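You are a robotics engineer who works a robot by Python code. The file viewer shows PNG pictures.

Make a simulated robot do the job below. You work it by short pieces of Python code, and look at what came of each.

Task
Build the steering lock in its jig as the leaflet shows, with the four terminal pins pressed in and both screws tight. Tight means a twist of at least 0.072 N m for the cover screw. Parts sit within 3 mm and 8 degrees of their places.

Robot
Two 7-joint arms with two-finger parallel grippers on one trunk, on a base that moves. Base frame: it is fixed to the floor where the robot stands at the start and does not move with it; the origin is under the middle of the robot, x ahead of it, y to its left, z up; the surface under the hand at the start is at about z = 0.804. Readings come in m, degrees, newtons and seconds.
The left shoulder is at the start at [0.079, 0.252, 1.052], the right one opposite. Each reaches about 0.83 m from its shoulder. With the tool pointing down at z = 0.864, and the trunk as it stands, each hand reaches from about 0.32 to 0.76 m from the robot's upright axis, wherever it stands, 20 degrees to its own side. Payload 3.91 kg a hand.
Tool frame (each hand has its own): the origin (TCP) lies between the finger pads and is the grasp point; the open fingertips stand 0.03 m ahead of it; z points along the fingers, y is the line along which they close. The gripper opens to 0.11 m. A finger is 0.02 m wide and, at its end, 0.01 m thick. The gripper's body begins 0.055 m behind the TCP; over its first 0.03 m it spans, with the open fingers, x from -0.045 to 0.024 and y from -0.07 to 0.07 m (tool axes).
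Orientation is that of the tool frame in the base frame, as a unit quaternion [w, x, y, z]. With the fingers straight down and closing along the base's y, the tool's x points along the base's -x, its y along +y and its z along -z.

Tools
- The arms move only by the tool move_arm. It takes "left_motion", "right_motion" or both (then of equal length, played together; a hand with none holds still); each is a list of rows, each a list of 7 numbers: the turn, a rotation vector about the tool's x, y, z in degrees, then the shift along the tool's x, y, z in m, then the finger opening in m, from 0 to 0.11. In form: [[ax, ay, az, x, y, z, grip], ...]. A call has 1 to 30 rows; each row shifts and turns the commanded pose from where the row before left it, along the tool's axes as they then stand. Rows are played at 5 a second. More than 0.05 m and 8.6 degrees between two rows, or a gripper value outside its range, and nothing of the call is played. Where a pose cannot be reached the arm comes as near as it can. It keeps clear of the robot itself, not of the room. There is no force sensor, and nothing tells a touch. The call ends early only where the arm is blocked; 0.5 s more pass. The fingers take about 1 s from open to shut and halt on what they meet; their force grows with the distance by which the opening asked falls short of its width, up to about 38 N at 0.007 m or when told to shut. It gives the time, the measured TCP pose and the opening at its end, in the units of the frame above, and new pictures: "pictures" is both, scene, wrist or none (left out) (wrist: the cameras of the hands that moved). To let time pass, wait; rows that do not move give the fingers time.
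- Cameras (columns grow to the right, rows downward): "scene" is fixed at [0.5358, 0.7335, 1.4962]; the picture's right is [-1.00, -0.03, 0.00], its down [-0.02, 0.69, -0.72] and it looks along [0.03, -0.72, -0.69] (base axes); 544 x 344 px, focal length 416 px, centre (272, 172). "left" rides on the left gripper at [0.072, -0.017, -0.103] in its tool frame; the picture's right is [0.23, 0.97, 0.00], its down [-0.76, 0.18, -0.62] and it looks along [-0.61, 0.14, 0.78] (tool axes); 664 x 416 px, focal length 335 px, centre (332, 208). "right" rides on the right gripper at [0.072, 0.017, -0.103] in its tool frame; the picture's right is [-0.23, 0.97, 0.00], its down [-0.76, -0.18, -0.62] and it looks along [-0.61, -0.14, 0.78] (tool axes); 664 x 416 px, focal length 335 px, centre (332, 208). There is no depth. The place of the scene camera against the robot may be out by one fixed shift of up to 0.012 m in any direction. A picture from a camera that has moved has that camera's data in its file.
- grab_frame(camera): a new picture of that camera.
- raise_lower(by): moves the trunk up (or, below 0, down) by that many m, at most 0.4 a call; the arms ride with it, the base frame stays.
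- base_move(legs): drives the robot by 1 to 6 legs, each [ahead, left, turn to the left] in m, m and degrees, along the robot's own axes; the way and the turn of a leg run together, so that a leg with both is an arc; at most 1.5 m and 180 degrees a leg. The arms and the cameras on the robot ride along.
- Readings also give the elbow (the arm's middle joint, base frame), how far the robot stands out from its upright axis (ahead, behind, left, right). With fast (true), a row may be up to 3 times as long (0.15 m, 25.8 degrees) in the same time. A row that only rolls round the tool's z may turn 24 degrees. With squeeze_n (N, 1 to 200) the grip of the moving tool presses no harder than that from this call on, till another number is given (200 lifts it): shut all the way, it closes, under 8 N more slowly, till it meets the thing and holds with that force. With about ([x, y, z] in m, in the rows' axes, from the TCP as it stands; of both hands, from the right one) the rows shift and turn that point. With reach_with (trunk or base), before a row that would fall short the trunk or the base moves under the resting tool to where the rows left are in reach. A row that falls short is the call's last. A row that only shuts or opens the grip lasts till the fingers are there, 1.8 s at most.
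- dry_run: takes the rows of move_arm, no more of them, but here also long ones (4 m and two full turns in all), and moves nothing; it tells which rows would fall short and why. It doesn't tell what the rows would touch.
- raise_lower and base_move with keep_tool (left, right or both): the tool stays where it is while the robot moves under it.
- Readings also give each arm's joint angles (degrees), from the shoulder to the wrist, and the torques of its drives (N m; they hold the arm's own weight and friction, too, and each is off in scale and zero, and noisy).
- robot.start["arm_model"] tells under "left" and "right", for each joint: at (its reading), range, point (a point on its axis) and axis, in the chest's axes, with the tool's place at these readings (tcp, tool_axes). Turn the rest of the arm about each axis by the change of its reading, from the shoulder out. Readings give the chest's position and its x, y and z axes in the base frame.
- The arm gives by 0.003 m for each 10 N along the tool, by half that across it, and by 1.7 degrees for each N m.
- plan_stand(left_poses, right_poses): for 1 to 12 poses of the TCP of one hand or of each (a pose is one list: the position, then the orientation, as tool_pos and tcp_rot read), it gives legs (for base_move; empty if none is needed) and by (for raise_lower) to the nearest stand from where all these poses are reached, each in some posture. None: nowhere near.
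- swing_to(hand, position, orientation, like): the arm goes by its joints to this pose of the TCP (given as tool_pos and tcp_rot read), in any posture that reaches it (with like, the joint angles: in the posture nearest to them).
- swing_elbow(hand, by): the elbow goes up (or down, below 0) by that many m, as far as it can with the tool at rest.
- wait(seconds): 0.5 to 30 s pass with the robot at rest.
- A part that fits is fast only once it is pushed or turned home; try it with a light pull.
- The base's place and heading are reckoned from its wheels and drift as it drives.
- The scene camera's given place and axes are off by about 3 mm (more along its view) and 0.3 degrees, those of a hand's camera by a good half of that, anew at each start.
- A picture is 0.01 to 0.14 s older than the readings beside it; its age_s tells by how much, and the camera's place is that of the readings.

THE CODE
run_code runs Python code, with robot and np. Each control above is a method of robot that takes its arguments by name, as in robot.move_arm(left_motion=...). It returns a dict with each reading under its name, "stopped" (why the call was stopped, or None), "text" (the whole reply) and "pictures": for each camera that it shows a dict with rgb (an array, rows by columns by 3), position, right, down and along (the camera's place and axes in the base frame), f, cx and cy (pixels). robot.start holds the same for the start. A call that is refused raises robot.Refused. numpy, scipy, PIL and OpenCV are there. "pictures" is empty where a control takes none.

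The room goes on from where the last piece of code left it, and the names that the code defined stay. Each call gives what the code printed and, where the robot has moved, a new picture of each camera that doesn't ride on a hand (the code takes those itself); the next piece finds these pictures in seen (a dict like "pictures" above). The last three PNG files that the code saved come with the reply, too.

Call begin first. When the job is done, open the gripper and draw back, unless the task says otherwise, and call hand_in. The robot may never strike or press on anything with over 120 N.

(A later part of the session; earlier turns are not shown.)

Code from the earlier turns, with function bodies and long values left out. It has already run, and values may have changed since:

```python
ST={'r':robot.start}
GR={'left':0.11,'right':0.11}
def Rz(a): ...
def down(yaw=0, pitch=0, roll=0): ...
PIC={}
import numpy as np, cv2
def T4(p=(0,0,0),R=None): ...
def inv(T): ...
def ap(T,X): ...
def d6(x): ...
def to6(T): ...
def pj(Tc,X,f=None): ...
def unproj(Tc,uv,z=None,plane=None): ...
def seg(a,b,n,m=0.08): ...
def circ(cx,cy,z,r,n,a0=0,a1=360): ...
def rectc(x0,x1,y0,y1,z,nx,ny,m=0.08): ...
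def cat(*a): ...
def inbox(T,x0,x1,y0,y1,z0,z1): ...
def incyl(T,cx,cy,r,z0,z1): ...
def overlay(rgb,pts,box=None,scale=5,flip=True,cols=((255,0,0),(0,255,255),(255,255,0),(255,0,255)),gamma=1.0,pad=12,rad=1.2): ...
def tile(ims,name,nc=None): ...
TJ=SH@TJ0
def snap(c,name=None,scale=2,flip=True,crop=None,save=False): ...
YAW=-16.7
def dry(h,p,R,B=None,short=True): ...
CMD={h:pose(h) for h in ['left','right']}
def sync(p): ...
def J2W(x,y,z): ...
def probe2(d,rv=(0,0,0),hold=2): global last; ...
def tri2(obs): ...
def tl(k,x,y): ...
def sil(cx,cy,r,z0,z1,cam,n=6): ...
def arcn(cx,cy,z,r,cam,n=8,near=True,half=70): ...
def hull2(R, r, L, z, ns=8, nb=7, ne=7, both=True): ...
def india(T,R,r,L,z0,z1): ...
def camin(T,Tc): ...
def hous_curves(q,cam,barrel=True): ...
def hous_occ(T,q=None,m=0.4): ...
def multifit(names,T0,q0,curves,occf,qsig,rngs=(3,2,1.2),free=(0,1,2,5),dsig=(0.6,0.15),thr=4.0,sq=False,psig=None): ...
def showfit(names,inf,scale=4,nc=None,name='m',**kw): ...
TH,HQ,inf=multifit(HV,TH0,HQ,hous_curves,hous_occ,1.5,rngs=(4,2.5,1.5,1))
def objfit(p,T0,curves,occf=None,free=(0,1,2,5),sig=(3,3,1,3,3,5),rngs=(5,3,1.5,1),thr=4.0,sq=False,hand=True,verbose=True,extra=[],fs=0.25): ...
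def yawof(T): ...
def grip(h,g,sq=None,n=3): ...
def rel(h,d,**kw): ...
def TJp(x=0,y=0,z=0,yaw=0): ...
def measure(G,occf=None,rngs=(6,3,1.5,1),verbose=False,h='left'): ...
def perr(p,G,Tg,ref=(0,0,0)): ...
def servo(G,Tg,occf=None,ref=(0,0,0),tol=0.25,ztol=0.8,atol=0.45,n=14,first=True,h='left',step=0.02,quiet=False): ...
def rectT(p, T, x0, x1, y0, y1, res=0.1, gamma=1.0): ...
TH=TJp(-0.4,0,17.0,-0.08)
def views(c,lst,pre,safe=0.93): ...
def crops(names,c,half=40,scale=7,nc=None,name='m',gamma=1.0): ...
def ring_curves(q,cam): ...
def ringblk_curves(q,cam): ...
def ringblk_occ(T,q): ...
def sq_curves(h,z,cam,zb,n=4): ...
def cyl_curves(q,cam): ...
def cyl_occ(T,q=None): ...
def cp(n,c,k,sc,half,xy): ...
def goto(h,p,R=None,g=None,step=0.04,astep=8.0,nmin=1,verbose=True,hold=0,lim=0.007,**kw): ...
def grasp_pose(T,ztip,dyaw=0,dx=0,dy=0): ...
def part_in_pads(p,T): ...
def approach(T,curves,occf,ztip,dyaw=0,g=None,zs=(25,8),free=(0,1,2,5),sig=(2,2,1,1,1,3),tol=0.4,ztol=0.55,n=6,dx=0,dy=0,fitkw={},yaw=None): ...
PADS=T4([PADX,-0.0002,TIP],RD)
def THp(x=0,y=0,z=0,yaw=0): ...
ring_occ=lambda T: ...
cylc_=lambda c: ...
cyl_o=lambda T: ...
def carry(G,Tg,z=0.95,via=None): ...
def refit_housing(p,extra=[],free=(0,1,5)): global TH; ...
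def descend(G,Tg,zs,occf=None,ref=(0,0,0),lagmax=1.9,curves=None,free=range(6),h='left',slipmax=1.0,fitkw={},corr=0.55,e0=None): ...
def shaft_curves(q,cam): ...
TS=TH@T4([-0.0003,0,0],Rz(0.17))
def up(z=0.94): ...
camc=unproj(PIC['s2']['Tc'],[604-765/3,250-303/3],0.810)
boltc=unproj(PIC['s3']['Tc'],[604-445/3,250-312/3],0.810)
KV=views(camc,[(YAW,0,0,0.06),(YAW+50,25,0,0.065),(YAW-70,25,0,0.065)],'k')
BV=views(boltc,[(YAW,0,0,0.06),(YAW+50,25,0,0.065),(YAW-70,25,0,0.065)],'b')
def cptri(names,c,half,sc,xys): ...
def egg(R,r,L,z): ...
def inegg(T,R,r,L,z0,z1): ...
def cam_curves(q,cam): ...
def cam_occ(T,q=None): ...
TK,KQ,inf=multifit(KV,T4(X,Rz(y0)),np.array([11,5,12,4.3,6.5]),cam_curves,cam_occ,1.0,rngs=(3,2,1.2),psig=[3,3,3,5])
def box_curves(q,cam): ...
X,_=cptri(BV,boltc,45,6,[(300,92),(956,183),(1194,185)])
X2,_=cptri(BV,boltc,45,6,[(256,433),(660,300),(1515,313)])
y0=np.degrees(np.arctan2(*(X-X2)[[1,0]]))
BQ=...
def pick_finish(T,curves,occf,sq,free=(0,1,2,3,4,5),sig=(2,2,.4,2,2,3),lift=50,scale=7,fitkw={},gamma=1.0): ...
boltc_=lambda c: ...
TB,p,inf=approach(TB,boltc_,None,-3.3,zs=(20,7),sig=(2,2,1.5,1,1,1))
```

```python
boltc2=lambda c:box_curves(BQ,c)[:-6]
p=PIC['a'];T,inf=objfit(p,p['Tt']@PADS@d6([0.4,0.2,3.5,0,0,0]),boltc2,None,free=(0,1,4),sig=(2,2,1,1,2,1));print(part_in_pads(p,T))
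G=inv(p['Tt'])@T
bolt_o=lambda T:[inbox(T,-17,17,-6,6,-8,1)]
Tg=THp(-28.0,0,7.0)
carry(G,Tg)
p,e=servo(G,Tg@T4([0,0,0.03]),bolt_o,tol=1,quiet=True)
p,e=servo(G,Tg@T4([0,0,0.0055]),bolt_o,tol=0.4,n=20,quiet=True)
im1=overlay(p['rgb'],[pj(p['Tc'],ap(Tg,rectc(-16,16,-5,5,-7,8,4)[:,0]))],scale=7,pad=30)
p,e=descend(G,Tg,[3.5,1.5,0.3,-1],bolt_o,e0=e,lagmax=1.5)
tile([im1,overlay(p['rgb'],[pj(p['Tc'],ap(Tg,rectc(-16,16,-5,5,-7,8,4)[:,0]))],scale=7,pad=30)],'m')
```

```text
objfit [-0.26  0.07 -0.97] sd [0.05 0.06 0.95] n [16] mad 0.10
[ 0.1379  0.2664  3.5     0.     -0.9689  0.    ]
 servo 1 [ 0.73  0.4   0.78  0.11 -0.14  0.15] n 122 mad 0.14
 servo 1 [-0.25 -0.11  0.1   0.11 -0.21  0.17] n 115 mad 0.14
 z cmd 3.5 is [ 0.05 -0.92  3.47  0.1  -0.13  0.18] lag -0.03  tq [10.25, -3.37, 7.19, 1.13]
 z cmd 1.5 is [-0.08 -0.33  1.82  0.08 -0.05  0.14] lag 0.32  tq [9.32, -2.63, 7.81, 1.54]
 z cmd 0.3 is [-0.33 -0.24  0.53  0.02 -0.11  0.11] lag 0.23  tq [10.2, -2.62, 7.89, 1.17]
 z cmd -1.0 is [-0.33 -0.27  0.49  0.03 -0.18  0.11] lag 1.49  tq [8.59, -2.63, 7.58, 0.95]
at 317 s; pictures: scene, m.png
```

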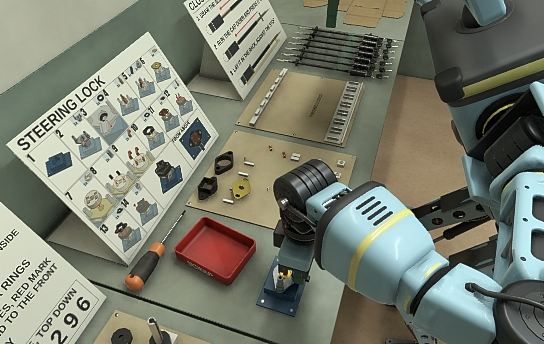

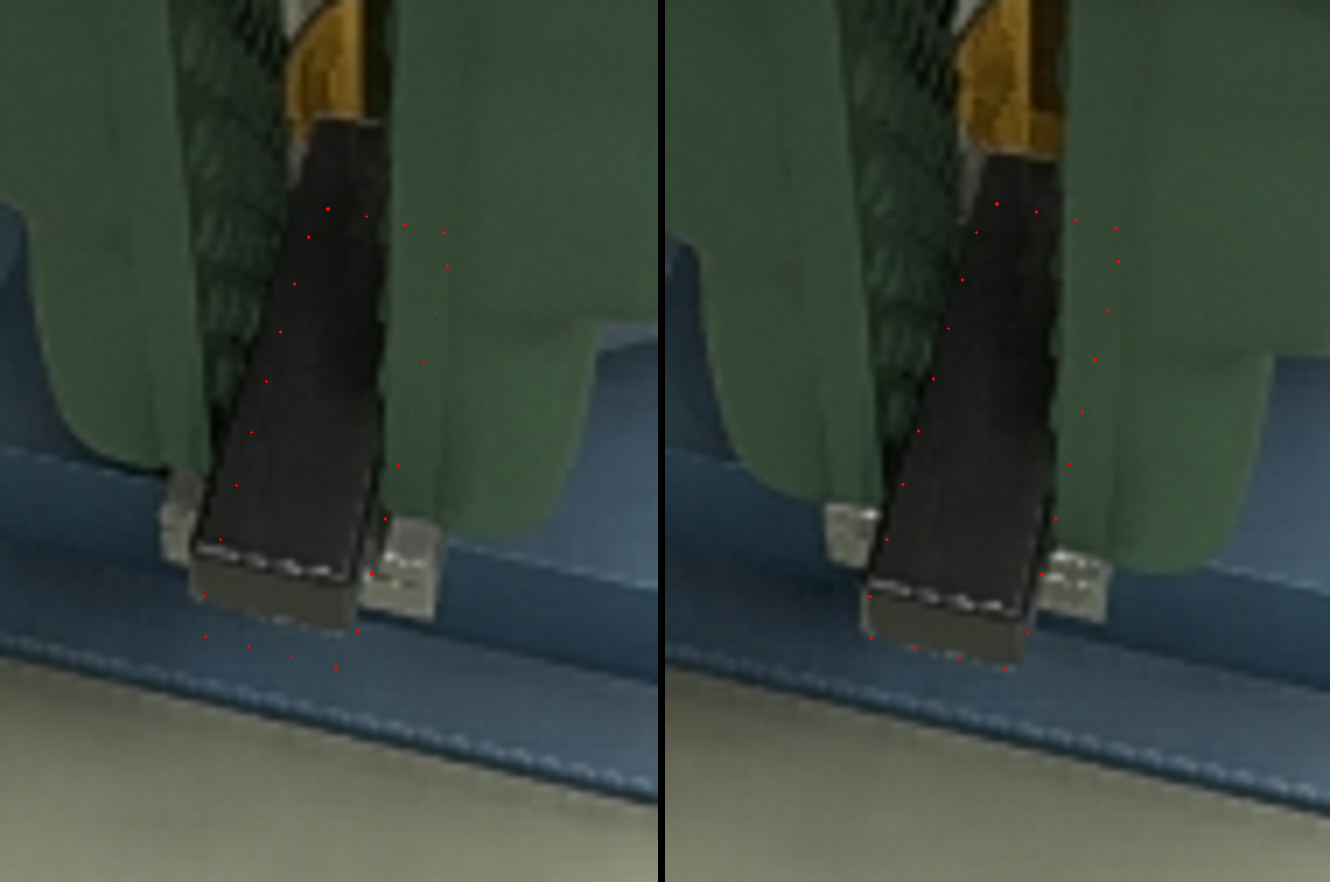

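```python
rel('left',(0,0,1.2),hold=1,verbose=False)
grip('left',0.016)
rel('left',(0,0,40),hold=1,step=0.01,verbose=False)
grip('left',0.04)
JOCC=hous_occ(TH,m=1.0)+bolt_o(Tg);HOCC=[incyl(TH,0,0,6,0,21)]+bolt_o(Tg)
p=measure(None,verbose=True);sync(p);refit_housing(p)
TBs,inf=objfit(p,Tg,boltc2,None,sig=(1,1,.5,1,1,1));print('bolt',to6(inv(TH)@TBs))
im=overlay(p['rgb'],[inf['uv']],scale=6,pad=45);im.save('m0.png')
up()
goto('left',[0.47,0.10,0.94],down(-95),verbose=False)
print(dry('left',[0.448,-0.01,0.90],down(-176)))
goto('left',[0.448,-0.01,0.90],down(-176.4),g=0.032,verbose=False);print(ST['r']['left_joint angles'])
camc_=lambda c:cam_curves(KQ,c)
TK=T4([0,0,-0.001])@TK
TK,p,inf=approach(TK,camc_,cam_occ,-4.0,zs=(25,8),sig=(2,2,1.5,1,1,1),dx=2.0)
G=pick_finish(TK,camc_,cam_occ,15)
```

```text
grip 0.0161 None
grip 0.0402 None
locate [-0.44 -0.04 -0.2   0.12 -0.08  0.06] n [105] mad 0.15 sd [0.06 0.06 0.14 0.16 0.16 0.07]
objfit [ 0.05 -0.22  0.17] sd [0.04 0.04 0.09] n [92] mad 0.20
housing in jig [-0.44 -0.09 17.    0.    0.   -0.4 ]
objfit [-1.66 -0.27  0.17  0.18] sd [0.14 0.07 0.43 0.29] n [42] mad 0.22
bolt [-29.7078   0.0402   7.1714   0.       0.       0.0142]
every row is in reach
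[134.1, 24.5, -94.9, 117.7, 99.2, -84.8, -76.2]
objfit [-1.04  2.25 -2.67 -0.37] sd [0.14 0.05 0.34 0.43] n [76] mad 0.18
objfit [-0.15 -1.12 -0.57  0.19] sd [0.13 0.04 0.28 0.42] n [81] mad 0.18
 at part: tool err [-0.37  0.61  0.71] in pads [-2.36 -0.63  4.71  0.    0.    0.43] sd [0.13 0.04 0.25 0.4 ] mad 0.20
 at part: tool err [-0.35  0.31 -0.32] in pads [-2.35 -0.31  3.68  0.    0.   -0.02] sd [0.12 0.04 0.24 0.39] mad 0.16
grip 0.0214 None
objfit [ 0.71  0.49  0.16  0.06  0.47 -0.14] sd [0.12 0.05 0.25 0.58 0.37 0.49] n [72] mad 0.17
in pads [-1.64  0.17  3.85  0.06  0.47 -0.14] grip 0.0214
at 333 s; pictures: scene, m0.png, m.png
```

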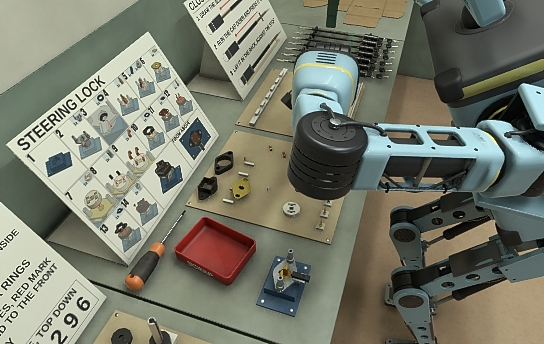

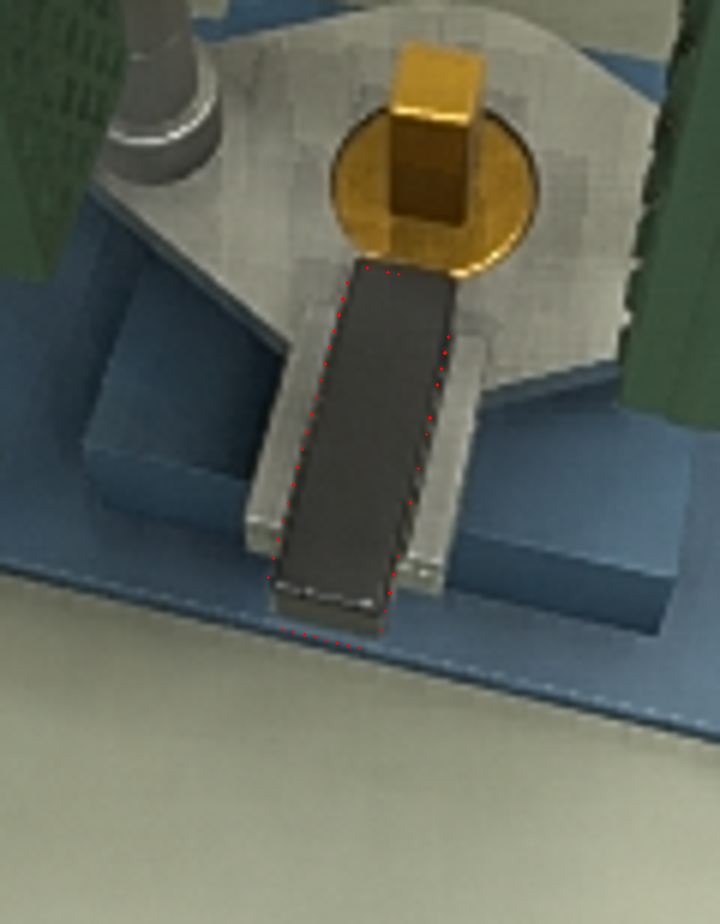

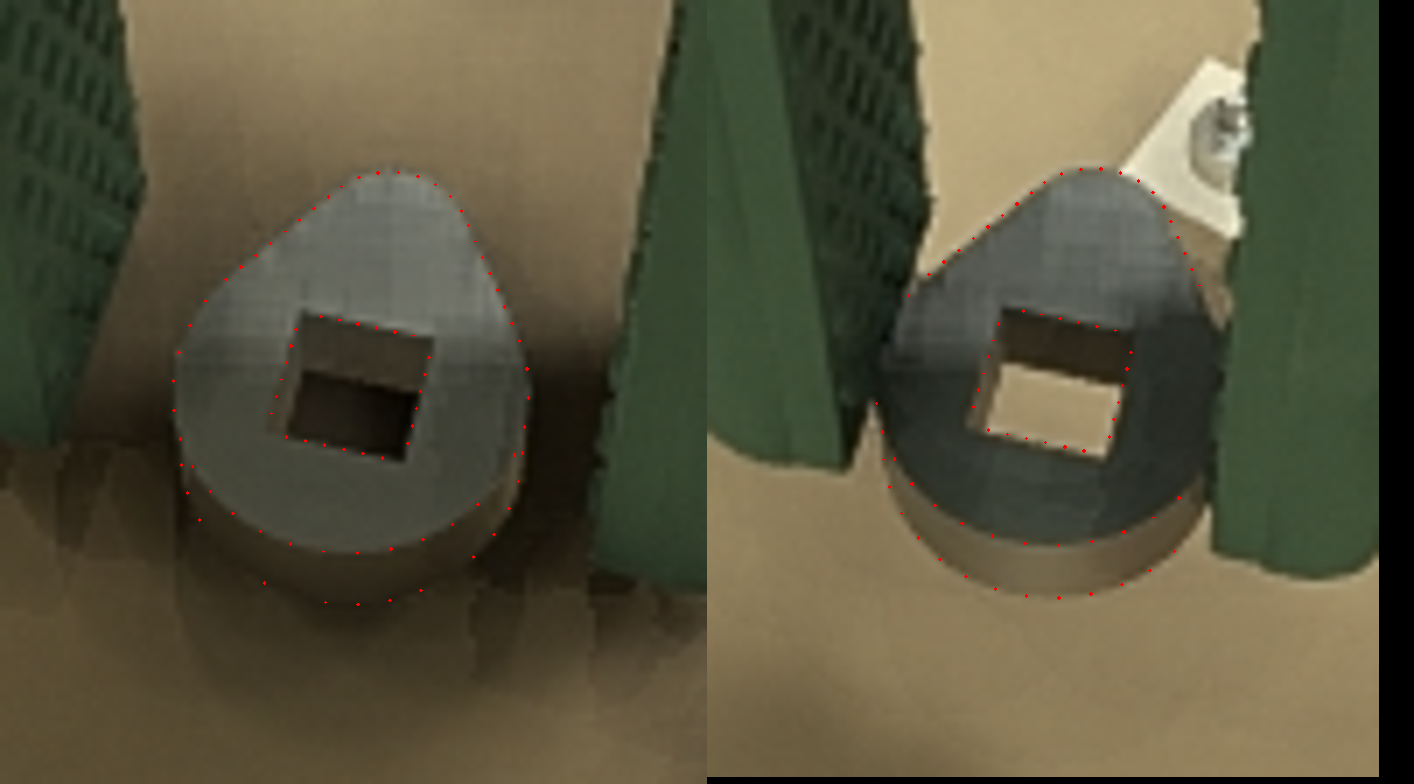

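```python
cam_o=lambda T:[inegg(T,12,6,10.8,-8,0.5)]
def shaft_fit(p,extra=[],zb=1):
    global TS
    Ts,inf=objfit(p,TS,lambda c:cat(sq_curves(3.8,19.78,c,zb)),lambda T:[inbox(T,-3.6,3.6,-3.6,3.6,0,19.4)],free=(0,1),sig=(.4,.4,.3,1,1,1),rngs=(2,1.2),extra=extra)
    print('shaft in housing',np.round(to6(inv(TH)@Ts),2));return Ts,inf
TS=TH@T4([-0.0003,0,0],Rz(0.0))
up(0.94)
goto('left',[0.48,0.12,0.94],down(-95),verbose=False)
Tg=TS@T4([0,0,0.0074])
carry(G,Tg,0.94)
p,e=servo(G,Tg@T4([0,0,0.045]),cam_o,tol=1,quiet=True)
T,inf=objfit(p,p['Tt']@G,camc_,cam_occ,free=range(6),sig=(1,1,.4,1,1,1));G=inv(p['Tt'])@T;print(part_in_pads(p,T))
p,e=servo(G,Tg@T4([0,0,0.0218]),cam_o,ref=(0,0,-7.4),tol=0.22,n=25,quiet=True)
im1=overlay(p['rgb'],[pj(p['Tc'],ap(TS,rectc(-3.8,3.8,-3.8,3.8,19.8,4,4)[:,0]))],scale=8,pad=35)
p,e=descend(G,Tg,[20,18,16,14],cam_o,ref=(0,0,-7.4),e0=e,lagmax=1.6,curves=camc_)
tile([im1,overlay(p['rgb'],[pj(p['Tc'],ap(TS,rectc(-3.8,3.8,-3.8,3.8,19.8,4,4)[:,0]))],scale=8,pad=35)],'m')
```

```text
servo 2 [ 0.53 -0.09 -0.1   0.16  0.13  0.02] n 125 mad 0.13
objfit [-0.19 -0.    0.15  0.45 -0.38 -0.24] sd [0.14 0.05 0.27 0.65 0.39 0.44] n [64] mad 0.18
[-1.8264  0.173   3.9979  0.5048  0.0854 -0.3876]
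 servo 4 [-0.13 -0.12 -0.49  0.14 -0.27 -0.19] n 122 mad 0.13
 z cmd 20.0 is [-0.12 -0.09 20.4   0.13 -0.27 -0.2 ] lag 0.40 slip [-0.1  -0.04  0.24 -0.06  0.64  0.36] mad 0.12 tq [11.06, -3.61, 7.93, 0.28]
 z cmd 18.0 is [-0.08 -0.11 18.76  0.2  -0.3  -0.18] lag 0.76 slip [-0.12 -0.05  0.27 -0.3   0.7   0.53] mad 0.13 tq [10.94, -3.18, 7.67, 0.96]
 z cmd 16.0 is [-0.87 -0.33 16.63  0.22 -0.31 -0.18] lag 0.63 slip [-0.03 -0.02  0.1  -0.34  0.44  0.33] mad 0.11 tq [10.61, -2.8, 7.93, 0.77]
 z cmd 14.0 is [-0.01  0.15 14.4   0.15 -0.25 -0.17] lag 0.40 slip [-0.26 -0.11  0.6  -0.37  1.08  0.64] mad 0.11 tq [11.08, -3.98, 7.9, 0.8]
at 346 s; pictures: scene, m.png
```

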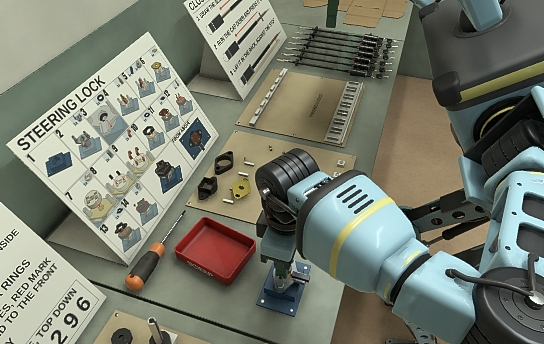

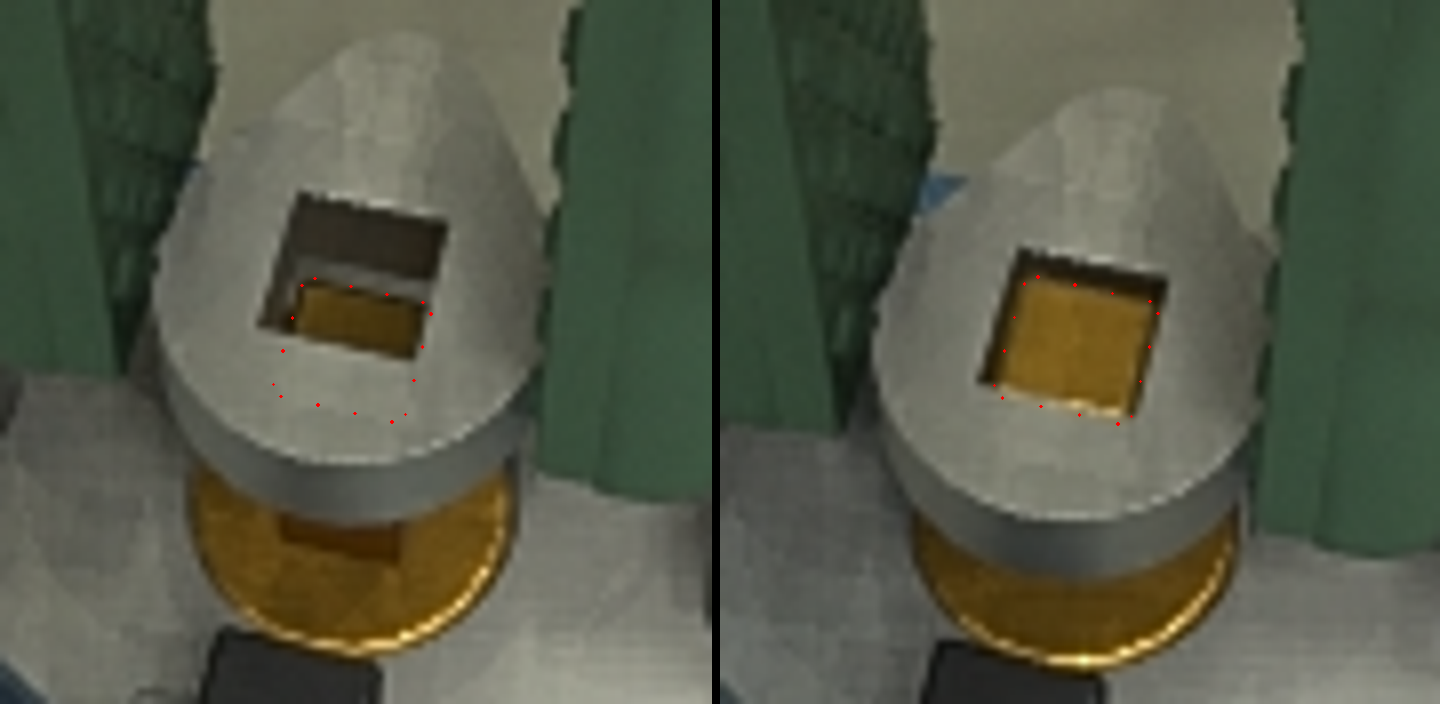

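```python
p,e=descend(G,Tg,[11,8,5,3,1,-0.5,-1.5],cam_o,ref=(0,0,-7.4),e0=e,lagmax=1.6,curves=camc_,slipmax=1.5)
rel('left',(0,0,2),hold=1,verbose=False)
grip('left',0.0247)
rel('left',(0,0,36),hold=1,step=0.008,verbose=False)
grip('left',0.07)
HOCC=HOCC+cam_o(Tg)
VV=[]
for i,(y,pt) in enumerate([(YAW,0),(YAW+60,25)]):
    R=down(y,pt);goto('left',ap(TH,[-0.008,0,0.01])-R@np.array([0,0,0.075]),R,hold=1,verbose=False)
    p=measure(None,verbose=True);sync(p);refit_housing(p);PIC['v%d'%i]=p;VV.append('v%d'%i)
Ta,_,inf=multifit(VV,Tg,KQ,cam_curves,lambda T,q:cam_occ(T)+hous_occ(TH)+HOCC[:2],0.01,rngs=(2,1.2),psig=[1,1,1,3]);print('cam',to6(inv(TH)@Ta))
Tb,_,inf2=multifit(VV,THp(-28.5,0,7),BQ,lambda q,c:rectc(-15.8,15.8,-4.8,4.8,0,16,8,0.15),lambda T,q:cam_occ(Ta),0.01,rngs=(2,1.2),psig=[1,1,1,3]);print('bolt',to6(inv(TH)@Tb))
tile([overlay(PIC[k]['rgb'],[inf['uv'][i],inf2['uv'][i]],scale=6,pad=30) for i,k in enumerate(VV)],'m')
```

```text
z cmd 11.0 is [ 0.11 -0.09 11.06  0.23 -0.22 -0.19] lag 0.06 slip [-0.21 -0.08  0.51 -0.26  0.61  0.21] mad 0.21 tq [11.25, -3.4, 8.29, 0.47]
 z cmd 8.0 is [ 0.05 -0.09  7.83  0.11 -0.27 -0.19] lag -0.17 slip [-0.14 -0.07  0.29 -0.42  0.68  0.77] mad 0.13 tq [11.1, -2.51, 8.37, 0.98]
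 z cmd 5.0 is [ 0.02 -0.09  4.67  0.2  -0.25 -0.18] lag -0.33 slip [-0.13 -0.08  0.27 -0.06  0.63  0.62] mad 0.15 tq [10.59, -2.53, 8.26, 0.54]
 z cmd 3.0 is [-0.02 -0.08  2.68  0.22 -0.29 -0.18] lag -0.32 slip [-0.08 -0.07  0.18 -0.11  0.43  0.6 ] mad 0.18 tq [11.07, -3.22, 7.9, 0.95]
 z cmd 1.0 is [ 0.13 -0.55  1.01  0.2  -0.3  -0.18] lag 0.01 slip [-0.21 -0.07  0.4   0.04  0.87  0.79] mad 0.16 tq [10.61, -2.53, 7.97, 0.93]
 z cmd -0.5 is [ 0.15 -0.51  0.72  0.18 -0.33 -0.17] lag 1.22 slip [-0.13 -0.09  0.31 -0.31  0.22  0.28] mad 0.14 tq [9.53, -3.35, 7.45, 0.95]
 z cmd -1.5 is [ 0.14 -0.55  0.72  0.22 -0.36 -0.17] lag 2.22 slip [-0.19 -0.1   0.43 -0.32  0.4   0.19] mad 0.18 tq [9.64, -3.44, 7.18, 1.34]
 -> contact
grip 0.0241 None
grip 0.0286 None
locate [-0.91 -0.03 -1.1   0.08  0.09  0.27] n [118] mad 0.15 sd [0.05 0.06 0.14 0.13 0.16 0.05]
objfit [-0.16  0.14  0.4 ] sd [0.08 0.08 0.19] n [21] mad 0.25
housing in jig [-0.6   0.05 17.    0.    0.    0.01]
locate [ 0.6  -0.18 -0.   -0.43  0.2   0.28] n [61] mad 0.10 sd [0.09 0.11 0.16 0.1  0.16 0.11]
objfit [-0.1   0.23 -0.04] sd [0.06 0.09 0.13] n [48] mad 0.67
housing in jig [-0.71  0.28 17.    0.    0.   -0.03]
fit n [13, 13] mad 0.48
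cam [-0.084  -0.3468  7.9909  0.      0.     -1.8028]
fit n [23, 25] mad 0.41
bolt [-29.0353  -1.0662   8.0509   0.       0.       0.5484]
at 364 s; pictures: scene, m.png
```

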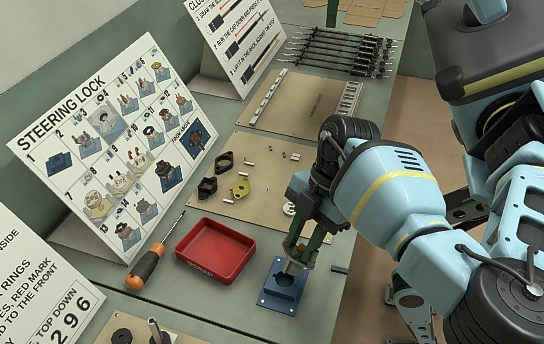

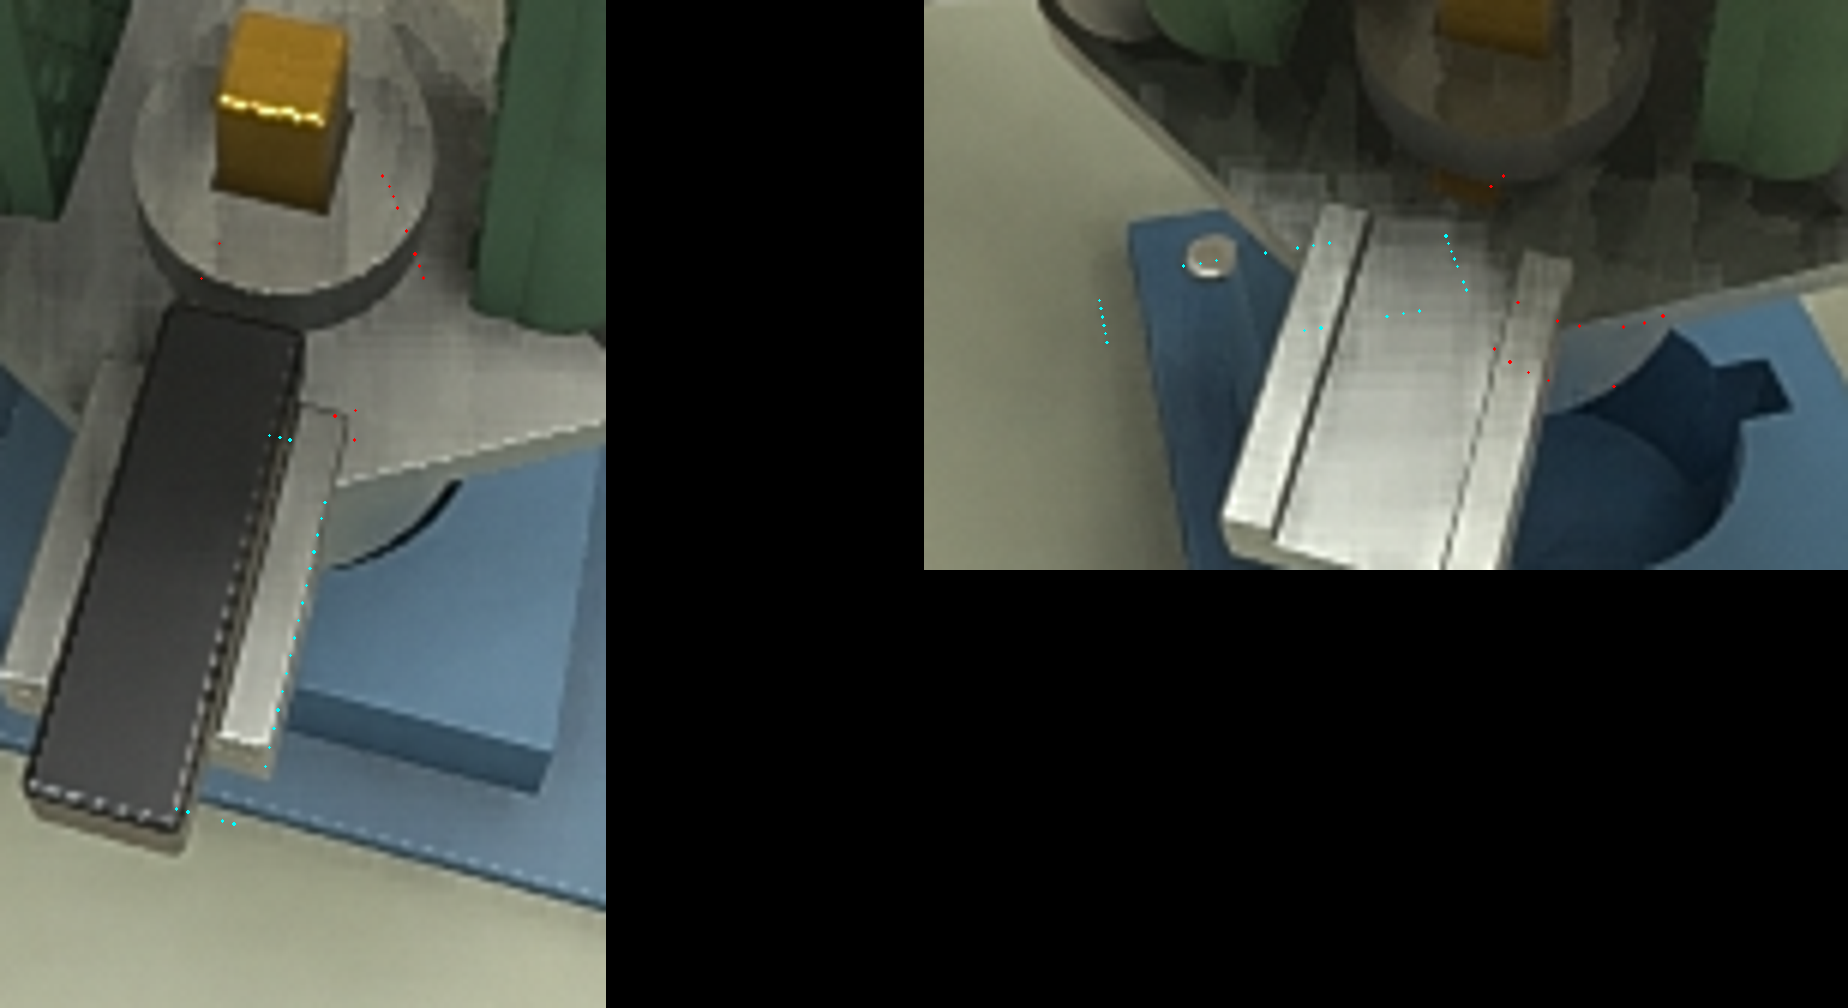

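```python
print(GR,ST['r']['left_grip_width'])
rel('left',(0,0,20),hold=1,step=0.005,verbose=False)
P=J2W(0,0,105)
goto('left',P,down(YAW),step=0.005,astep=3,hold=1)
JOCC=[];HOCC=[]
p=snap('left','a',save=True,crop=(150,0,520,240),scale=4)
Gh=PADS@d6([-1.8,0.2,-3.5,0,0,0])
T,inf=objfit(p,p['Tt']@Gh,lambda c:hous_curves(HQ,c,False),lambda T:hous_occ(T)+[inegg(T,12,6,10.8,0,8),incyl(T,0,0,6,0,21)],free=range(6),sig=(3,3,3,3,3,3),rngs=(8,5,3,1.5,1));print(part_in_pads(p,T))
tile([overlay(p['rgb'],[inf['all']],scale=5,pad=30)],'m')
s=snap('scene','sc',save=True,crop=(240,220,380,330),scale=8)
```

```text
{'left': 0.07, 'right': 0.11} 0.0286
left at [0.5247 0.3171 0.9261] err mm [-1.9  1.2 -0.1] rot err [ 0.24  0.08 -0.55] grip 0.0286 t 374.2
objfit [ 0.44  0.37 -0.96  0.87 -0.57 -0.62] sd [0.08 0.04 0.18 0.32 0.25 0.07] n [76] mad 0.17
[-1.3612  0.5685 -4.4579  0.8665 -0.566  -0.6199]
at 375 s; pictures: scene, a.png, m.png, sc.png
```

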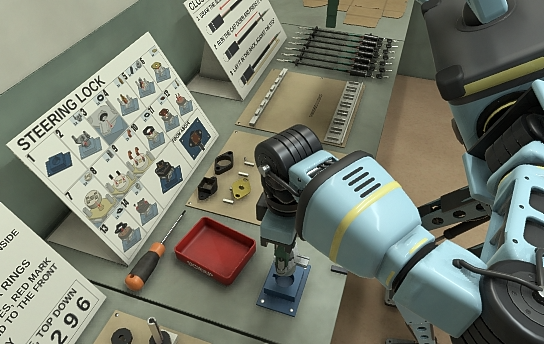

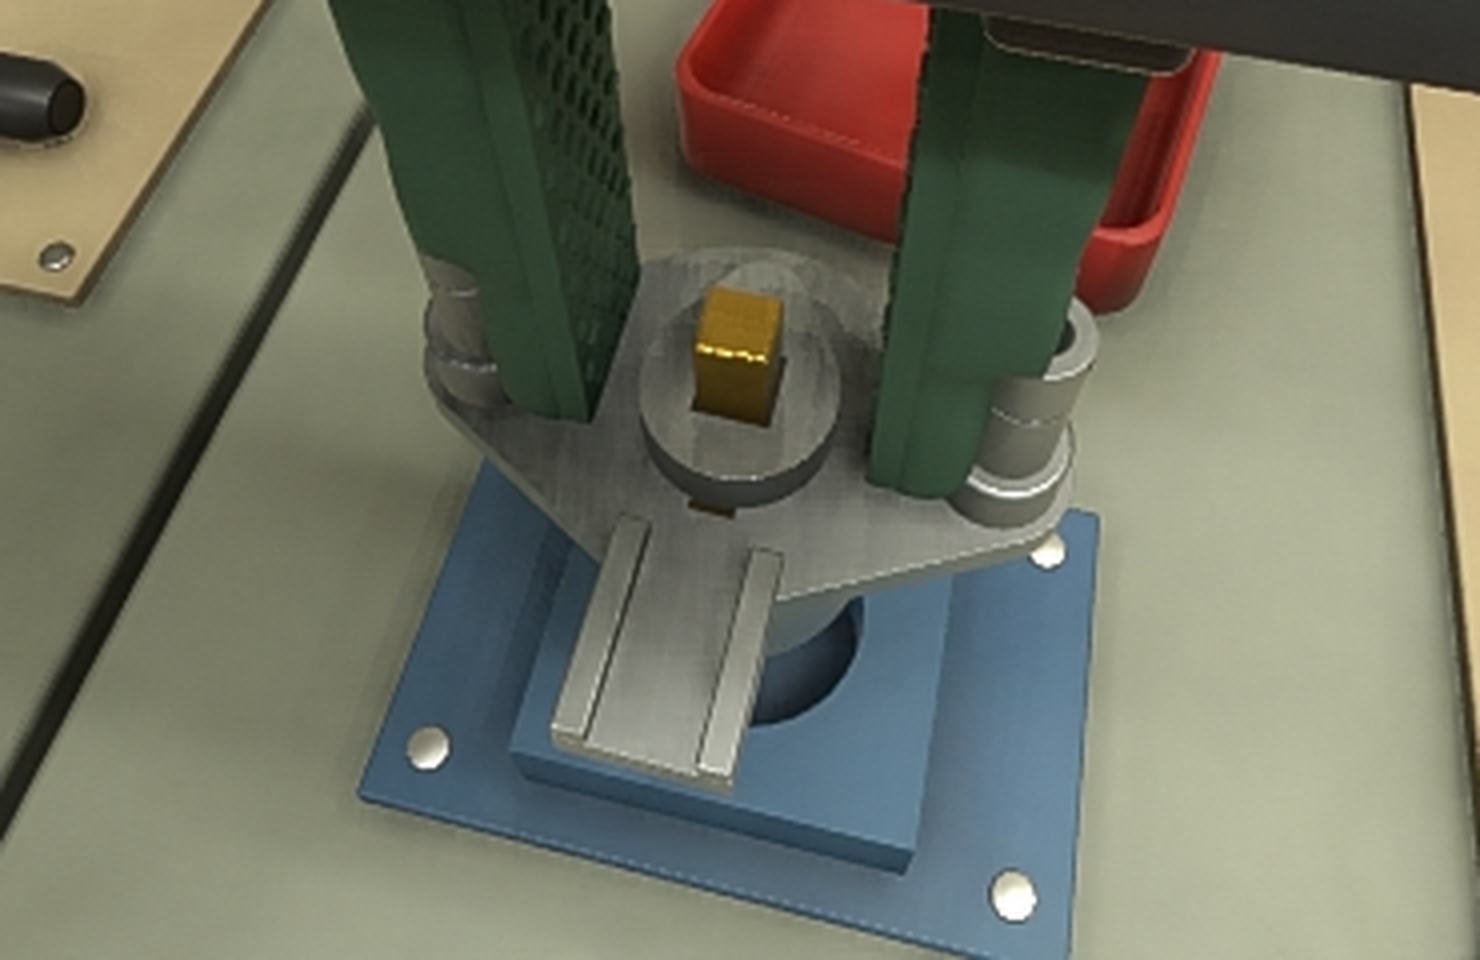

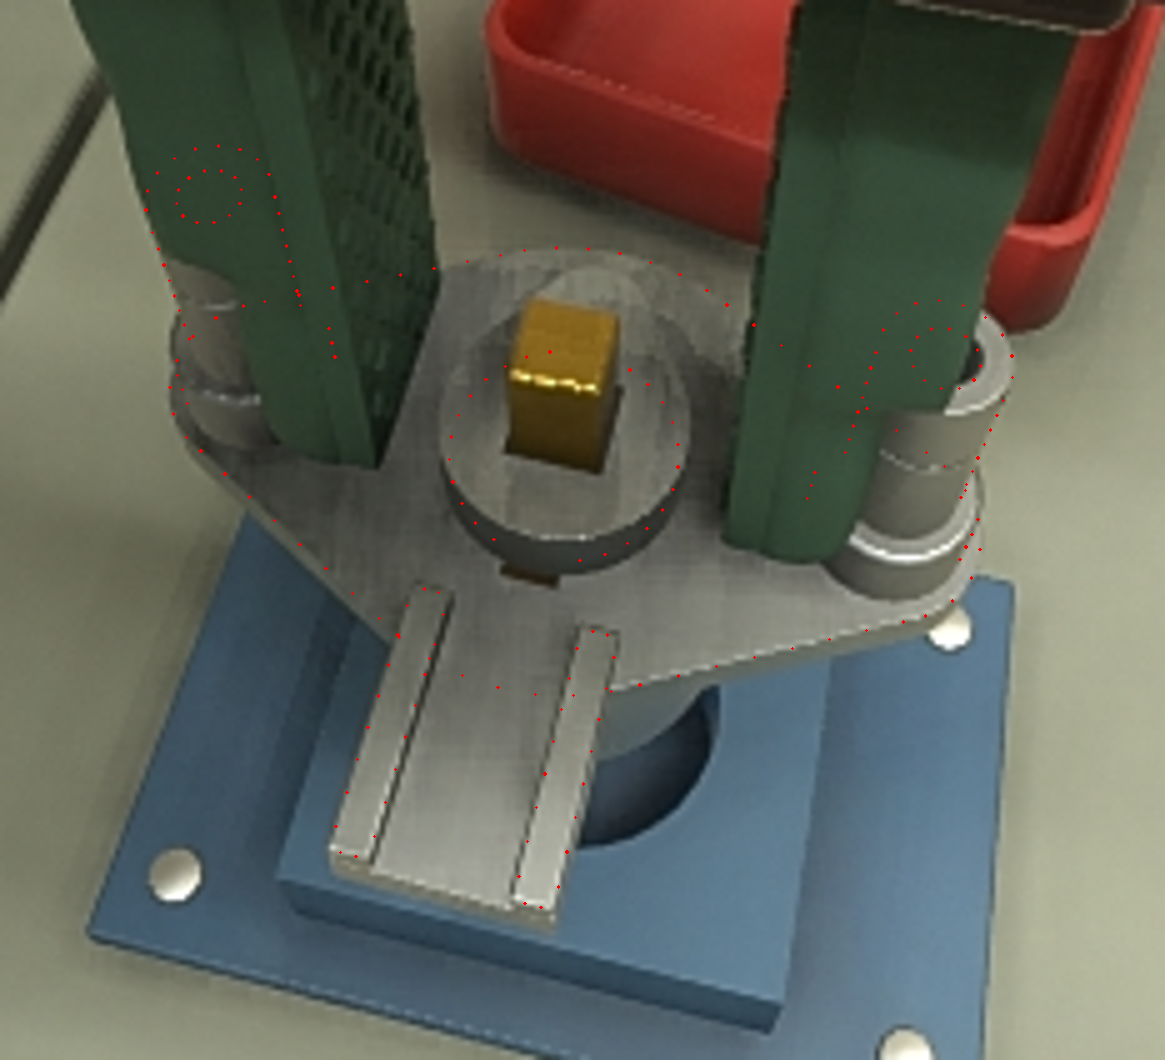

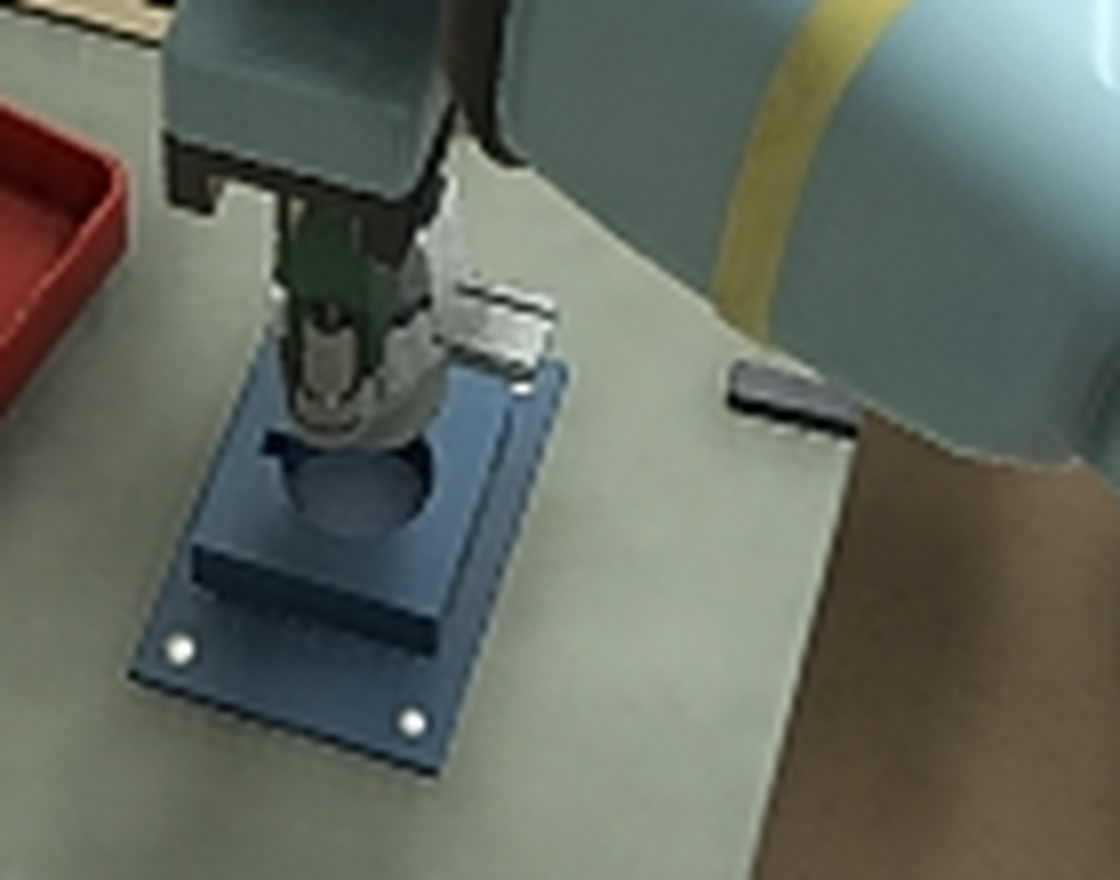

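```python
hocc2=lambda T:hous_occ(T)+[inegg(T,12,6,10.8,0,8),incyl(T,0,0,6,0,21)]
hc2=lambda c:hous_curves(HQ,c,True)
T,inf=objfit(p,T,hc2,hocc2,free=range(6),sig=(3,3,3,3,3,3),rngs=(2,1.5,1));print(part_in_pads(p,T));G=inv(p['Tt'])@T
p,e=servo(G,TJp(z=50),hocc2,ref=(0,0,-35),tol=1,quiet=True,step=0.005)
T,inf=objfit(p,p['Tt']@G,hc2,hocc2,free=range(6),sig=(3,3,3,3,3,3),rngs=(2,1.5,1));print(part_in_pads(p,T));G=inv(p['Tt'])@T
p,e=servo(G,TJp(z=38),hocc2,ref=(0,0,-35),tol=0.25,n=25,quiet=True,step=0.005)
p,e=descend(G,TJp(),[36,34.5,33,31,28,25,22,19,17.5,16,15],hocc2,ref=(0,0,-35),curves=lambda c:hous_curves(HQ,c,False),e0=e,lagmax=1.6,slipmax=1.5)
tile([overlay(p['rgb'],[p['pinf']['uv']],scale=5,pad=30)],'m')
```

```text
objfit [-0.13 -0.07  0.24 -0.48  0.25 -0.01] sd [0.06 0.03 0.17 0.22 0.2  0.07] n [84] mad 0.20
[-1.4901  0.4962 -4.2179  0.3924 -0.3132 -0.629 ]
 servo 0 [ 0.3   0.64  0.33  0.12  0.11 -0.29] n 128 mad 0.11
objfit [-0.06 -0.02  0.15  0.08  0.07 -0.01] sd [0.06 0.04 0.18 0.22 0.21 0.07] n [80] mad 0.20
[-1.5505  0.4711 -4.0728  0.4733 -0.2408 -0.6387]
 servo 3 [-0.17  0.06 -0.2   0.03 -0.32  0.22] n 128 mad 0.12
 z cmd 36.0 is [-0.27 -0.54 35.99 -0.03 -0.34  0.25] lag -0.01 slip [ 0.12  0.13 -0.3   0.7  -0.03  0.11] mad 0.21 tq [11.5, -1.59, 9.01, 0.9]
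 z cmd 34.5 is [-0.29  0.15 34.07 -0.06 -0.48  0.26] lag -0.43 slip [ 0.12  0.14 -0.33  0.67  0.06  0.12] mad 0.21 tq [11.87, -1.64, 8.3, 0.96]
 z cmd 33.0 is [-0.17  0.17 32.49 -0.11 -0.22  0.23] lag -0.51 slip [ 0.1   0.06 -0.25  0.05  0.01  0.04] mad 0.24 tq [11.8, -1.61, 8.76, 0.56]
 z cmd 31.0 is [ 0.09  0.18 30.69 -0.01 -0.16  0.15] lag -0.31 slip [ 0.09  0.09 -0.27  0.19  0.01  0.1 ] mad 0.24 tq [12.26, -1.81, 8.87, 0.61]
 z cmd 28.0 is [-0.22 -0.23 27.6  -0.01 -0.31  0.19] lag -0.40 slip [ 0.05  0.08 -0.25 -0.03  0.22  0.13] mad 0.24 tq [12.04, -1.74, 9.31, 0.87]
 z cmd 25.0 is [-0.21  0.17 25.13  0.1  -0.23  0.15] lag 0.13 slip [ 0.05  0.13 -0.11  0.86  0.13  0.18] mad 0.22 tq [12.25, -1.11, 8.6, 0.17]
 z cmd 22.0 is [-0.46 -0.24 21.58 -0.03 -0.27  0.23] lag -0.42 slip [ 0.13  0.16 -0.21  1.13 -0.17  0.16] mad 0.21 tq [12.6, -1.42, 9.27, 1.16]
 z cmd 19.0 is [-0.02 -0.72 18.88  0.02 -0.42  0.21] lag -0.12 slip [ 0.1   0.13 -0.24  0.69 -0.07  0.13] mad 0.19 tq [13.11, -1.32, 8.77, 0.81]
 z cmd 17.5 is [-0.05 -0.05 17.54  0.03 -0.5   0.22] lag 0.04 slip [ 0.14  0.12 -0.26  0.62 -0.16  0.1 ] mad 0.20 tq [11.91, -1.77, 9.29, 0.76]
 z cmd 16.0 is [-0.29  0.08 17.25  0.16 -0.29  0.24] lag 1.25 slip [ 0.09  0.14 -0.22  0.67 -0.05  0.15] mad 0.19 tq [10.96, -1.88, 8.07, 1.18]
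 z cmd 15.0 is [-0.29  0.06 17.21  0.01 -0.35  0.23] lag 2.21 slip [ 0.14  0.13 -0.31  0.61 -0.06  0.12] mad 0.19 tq [10.61, -1.47, 7.51, 1.15]
 -> contact
at 407 s; pictures: scene, m.png
```

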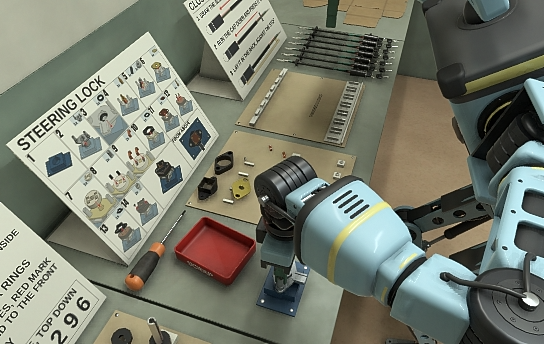

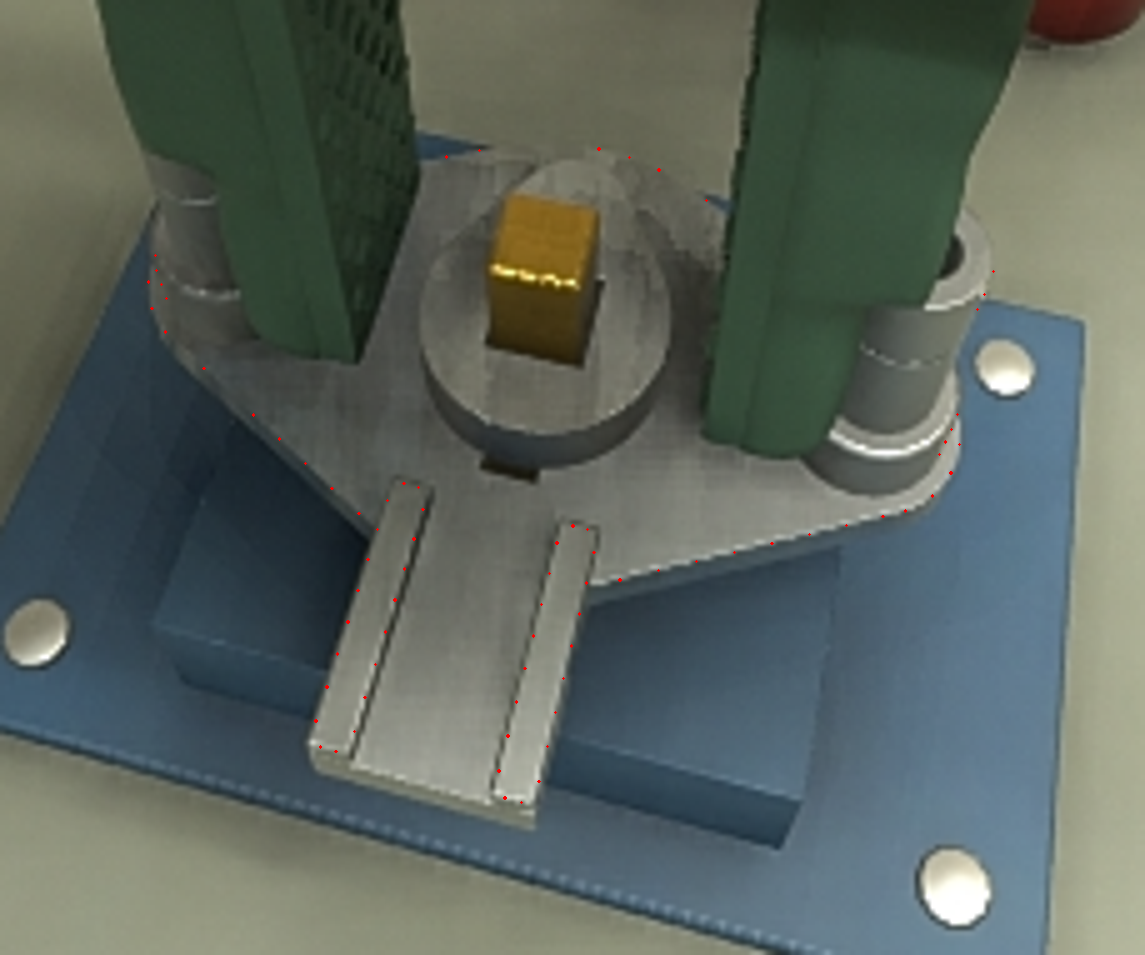

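```python
rel('left',(0,0,1.5),hold=1,verbose=False)
grip('left',0.023,n=4)
TH=TJp(-0.2,0.1,17,0.3);JOCC=hocc2(TH)
def hz(extra=[]):
    p=measure(None);T,inf=objfit(p,TH,lambda c:hous_curves(HQ,c,False),hocc2,free=(0,1,2,5),sig=(1,1,3,1,1,1),rngs=(5,3,1.5,1),verbose=False,extra=extra)
    print('housing',np.round(to6(inv(TJ)@T),2),'n',inf['n'],'mad %.2f'%inf['mad'],'in pads',np.round(part_in_pads(p,T),2),'grip',p['grip']);return T,p,inf
T,p,inf=hz()
for k in range(3):
    rel('left',(0,0,2),hold=1,verbose=False);T,p,inf=hz()
    if (inv(TJ)@T)[2,3]>0.0182: print('housing rises');break
tile([overlay(p['rgb'],[inf['uv']],scale=5,pad=30)],'m')
```

```text
grip 0.0216 None
housing [-0.38 -0.24 16.91  0.    0.   -0.07] n [86] mad 0.20 in pads [-0.98  0.41 -4.83  0.37  0.21 -0.88] grip 0.0216
housing [-0.33 -0.31 16.92  0.    0.   -0.12] n [88] mad 0.24 in pads [-0.96  0.45 -7.53  0.33  0.17 -0.95] grip 0.0216
housing [-0.08  0.36 16.73  0.    0.   -0.13] n [86] mad 0.21 in pads [-0.85  1.32 -9.94  0.37  0.2  -0.97] grip 0.0222
housing [-0.12  0.44 16.95  0.    0.   -0.12] n [90] mad 0.21 in pads [ -0.94   1.29 -10.79   0.47   0.19  -0.94] grip 0.0222
at 415 s; pictures: scene, m.png
```

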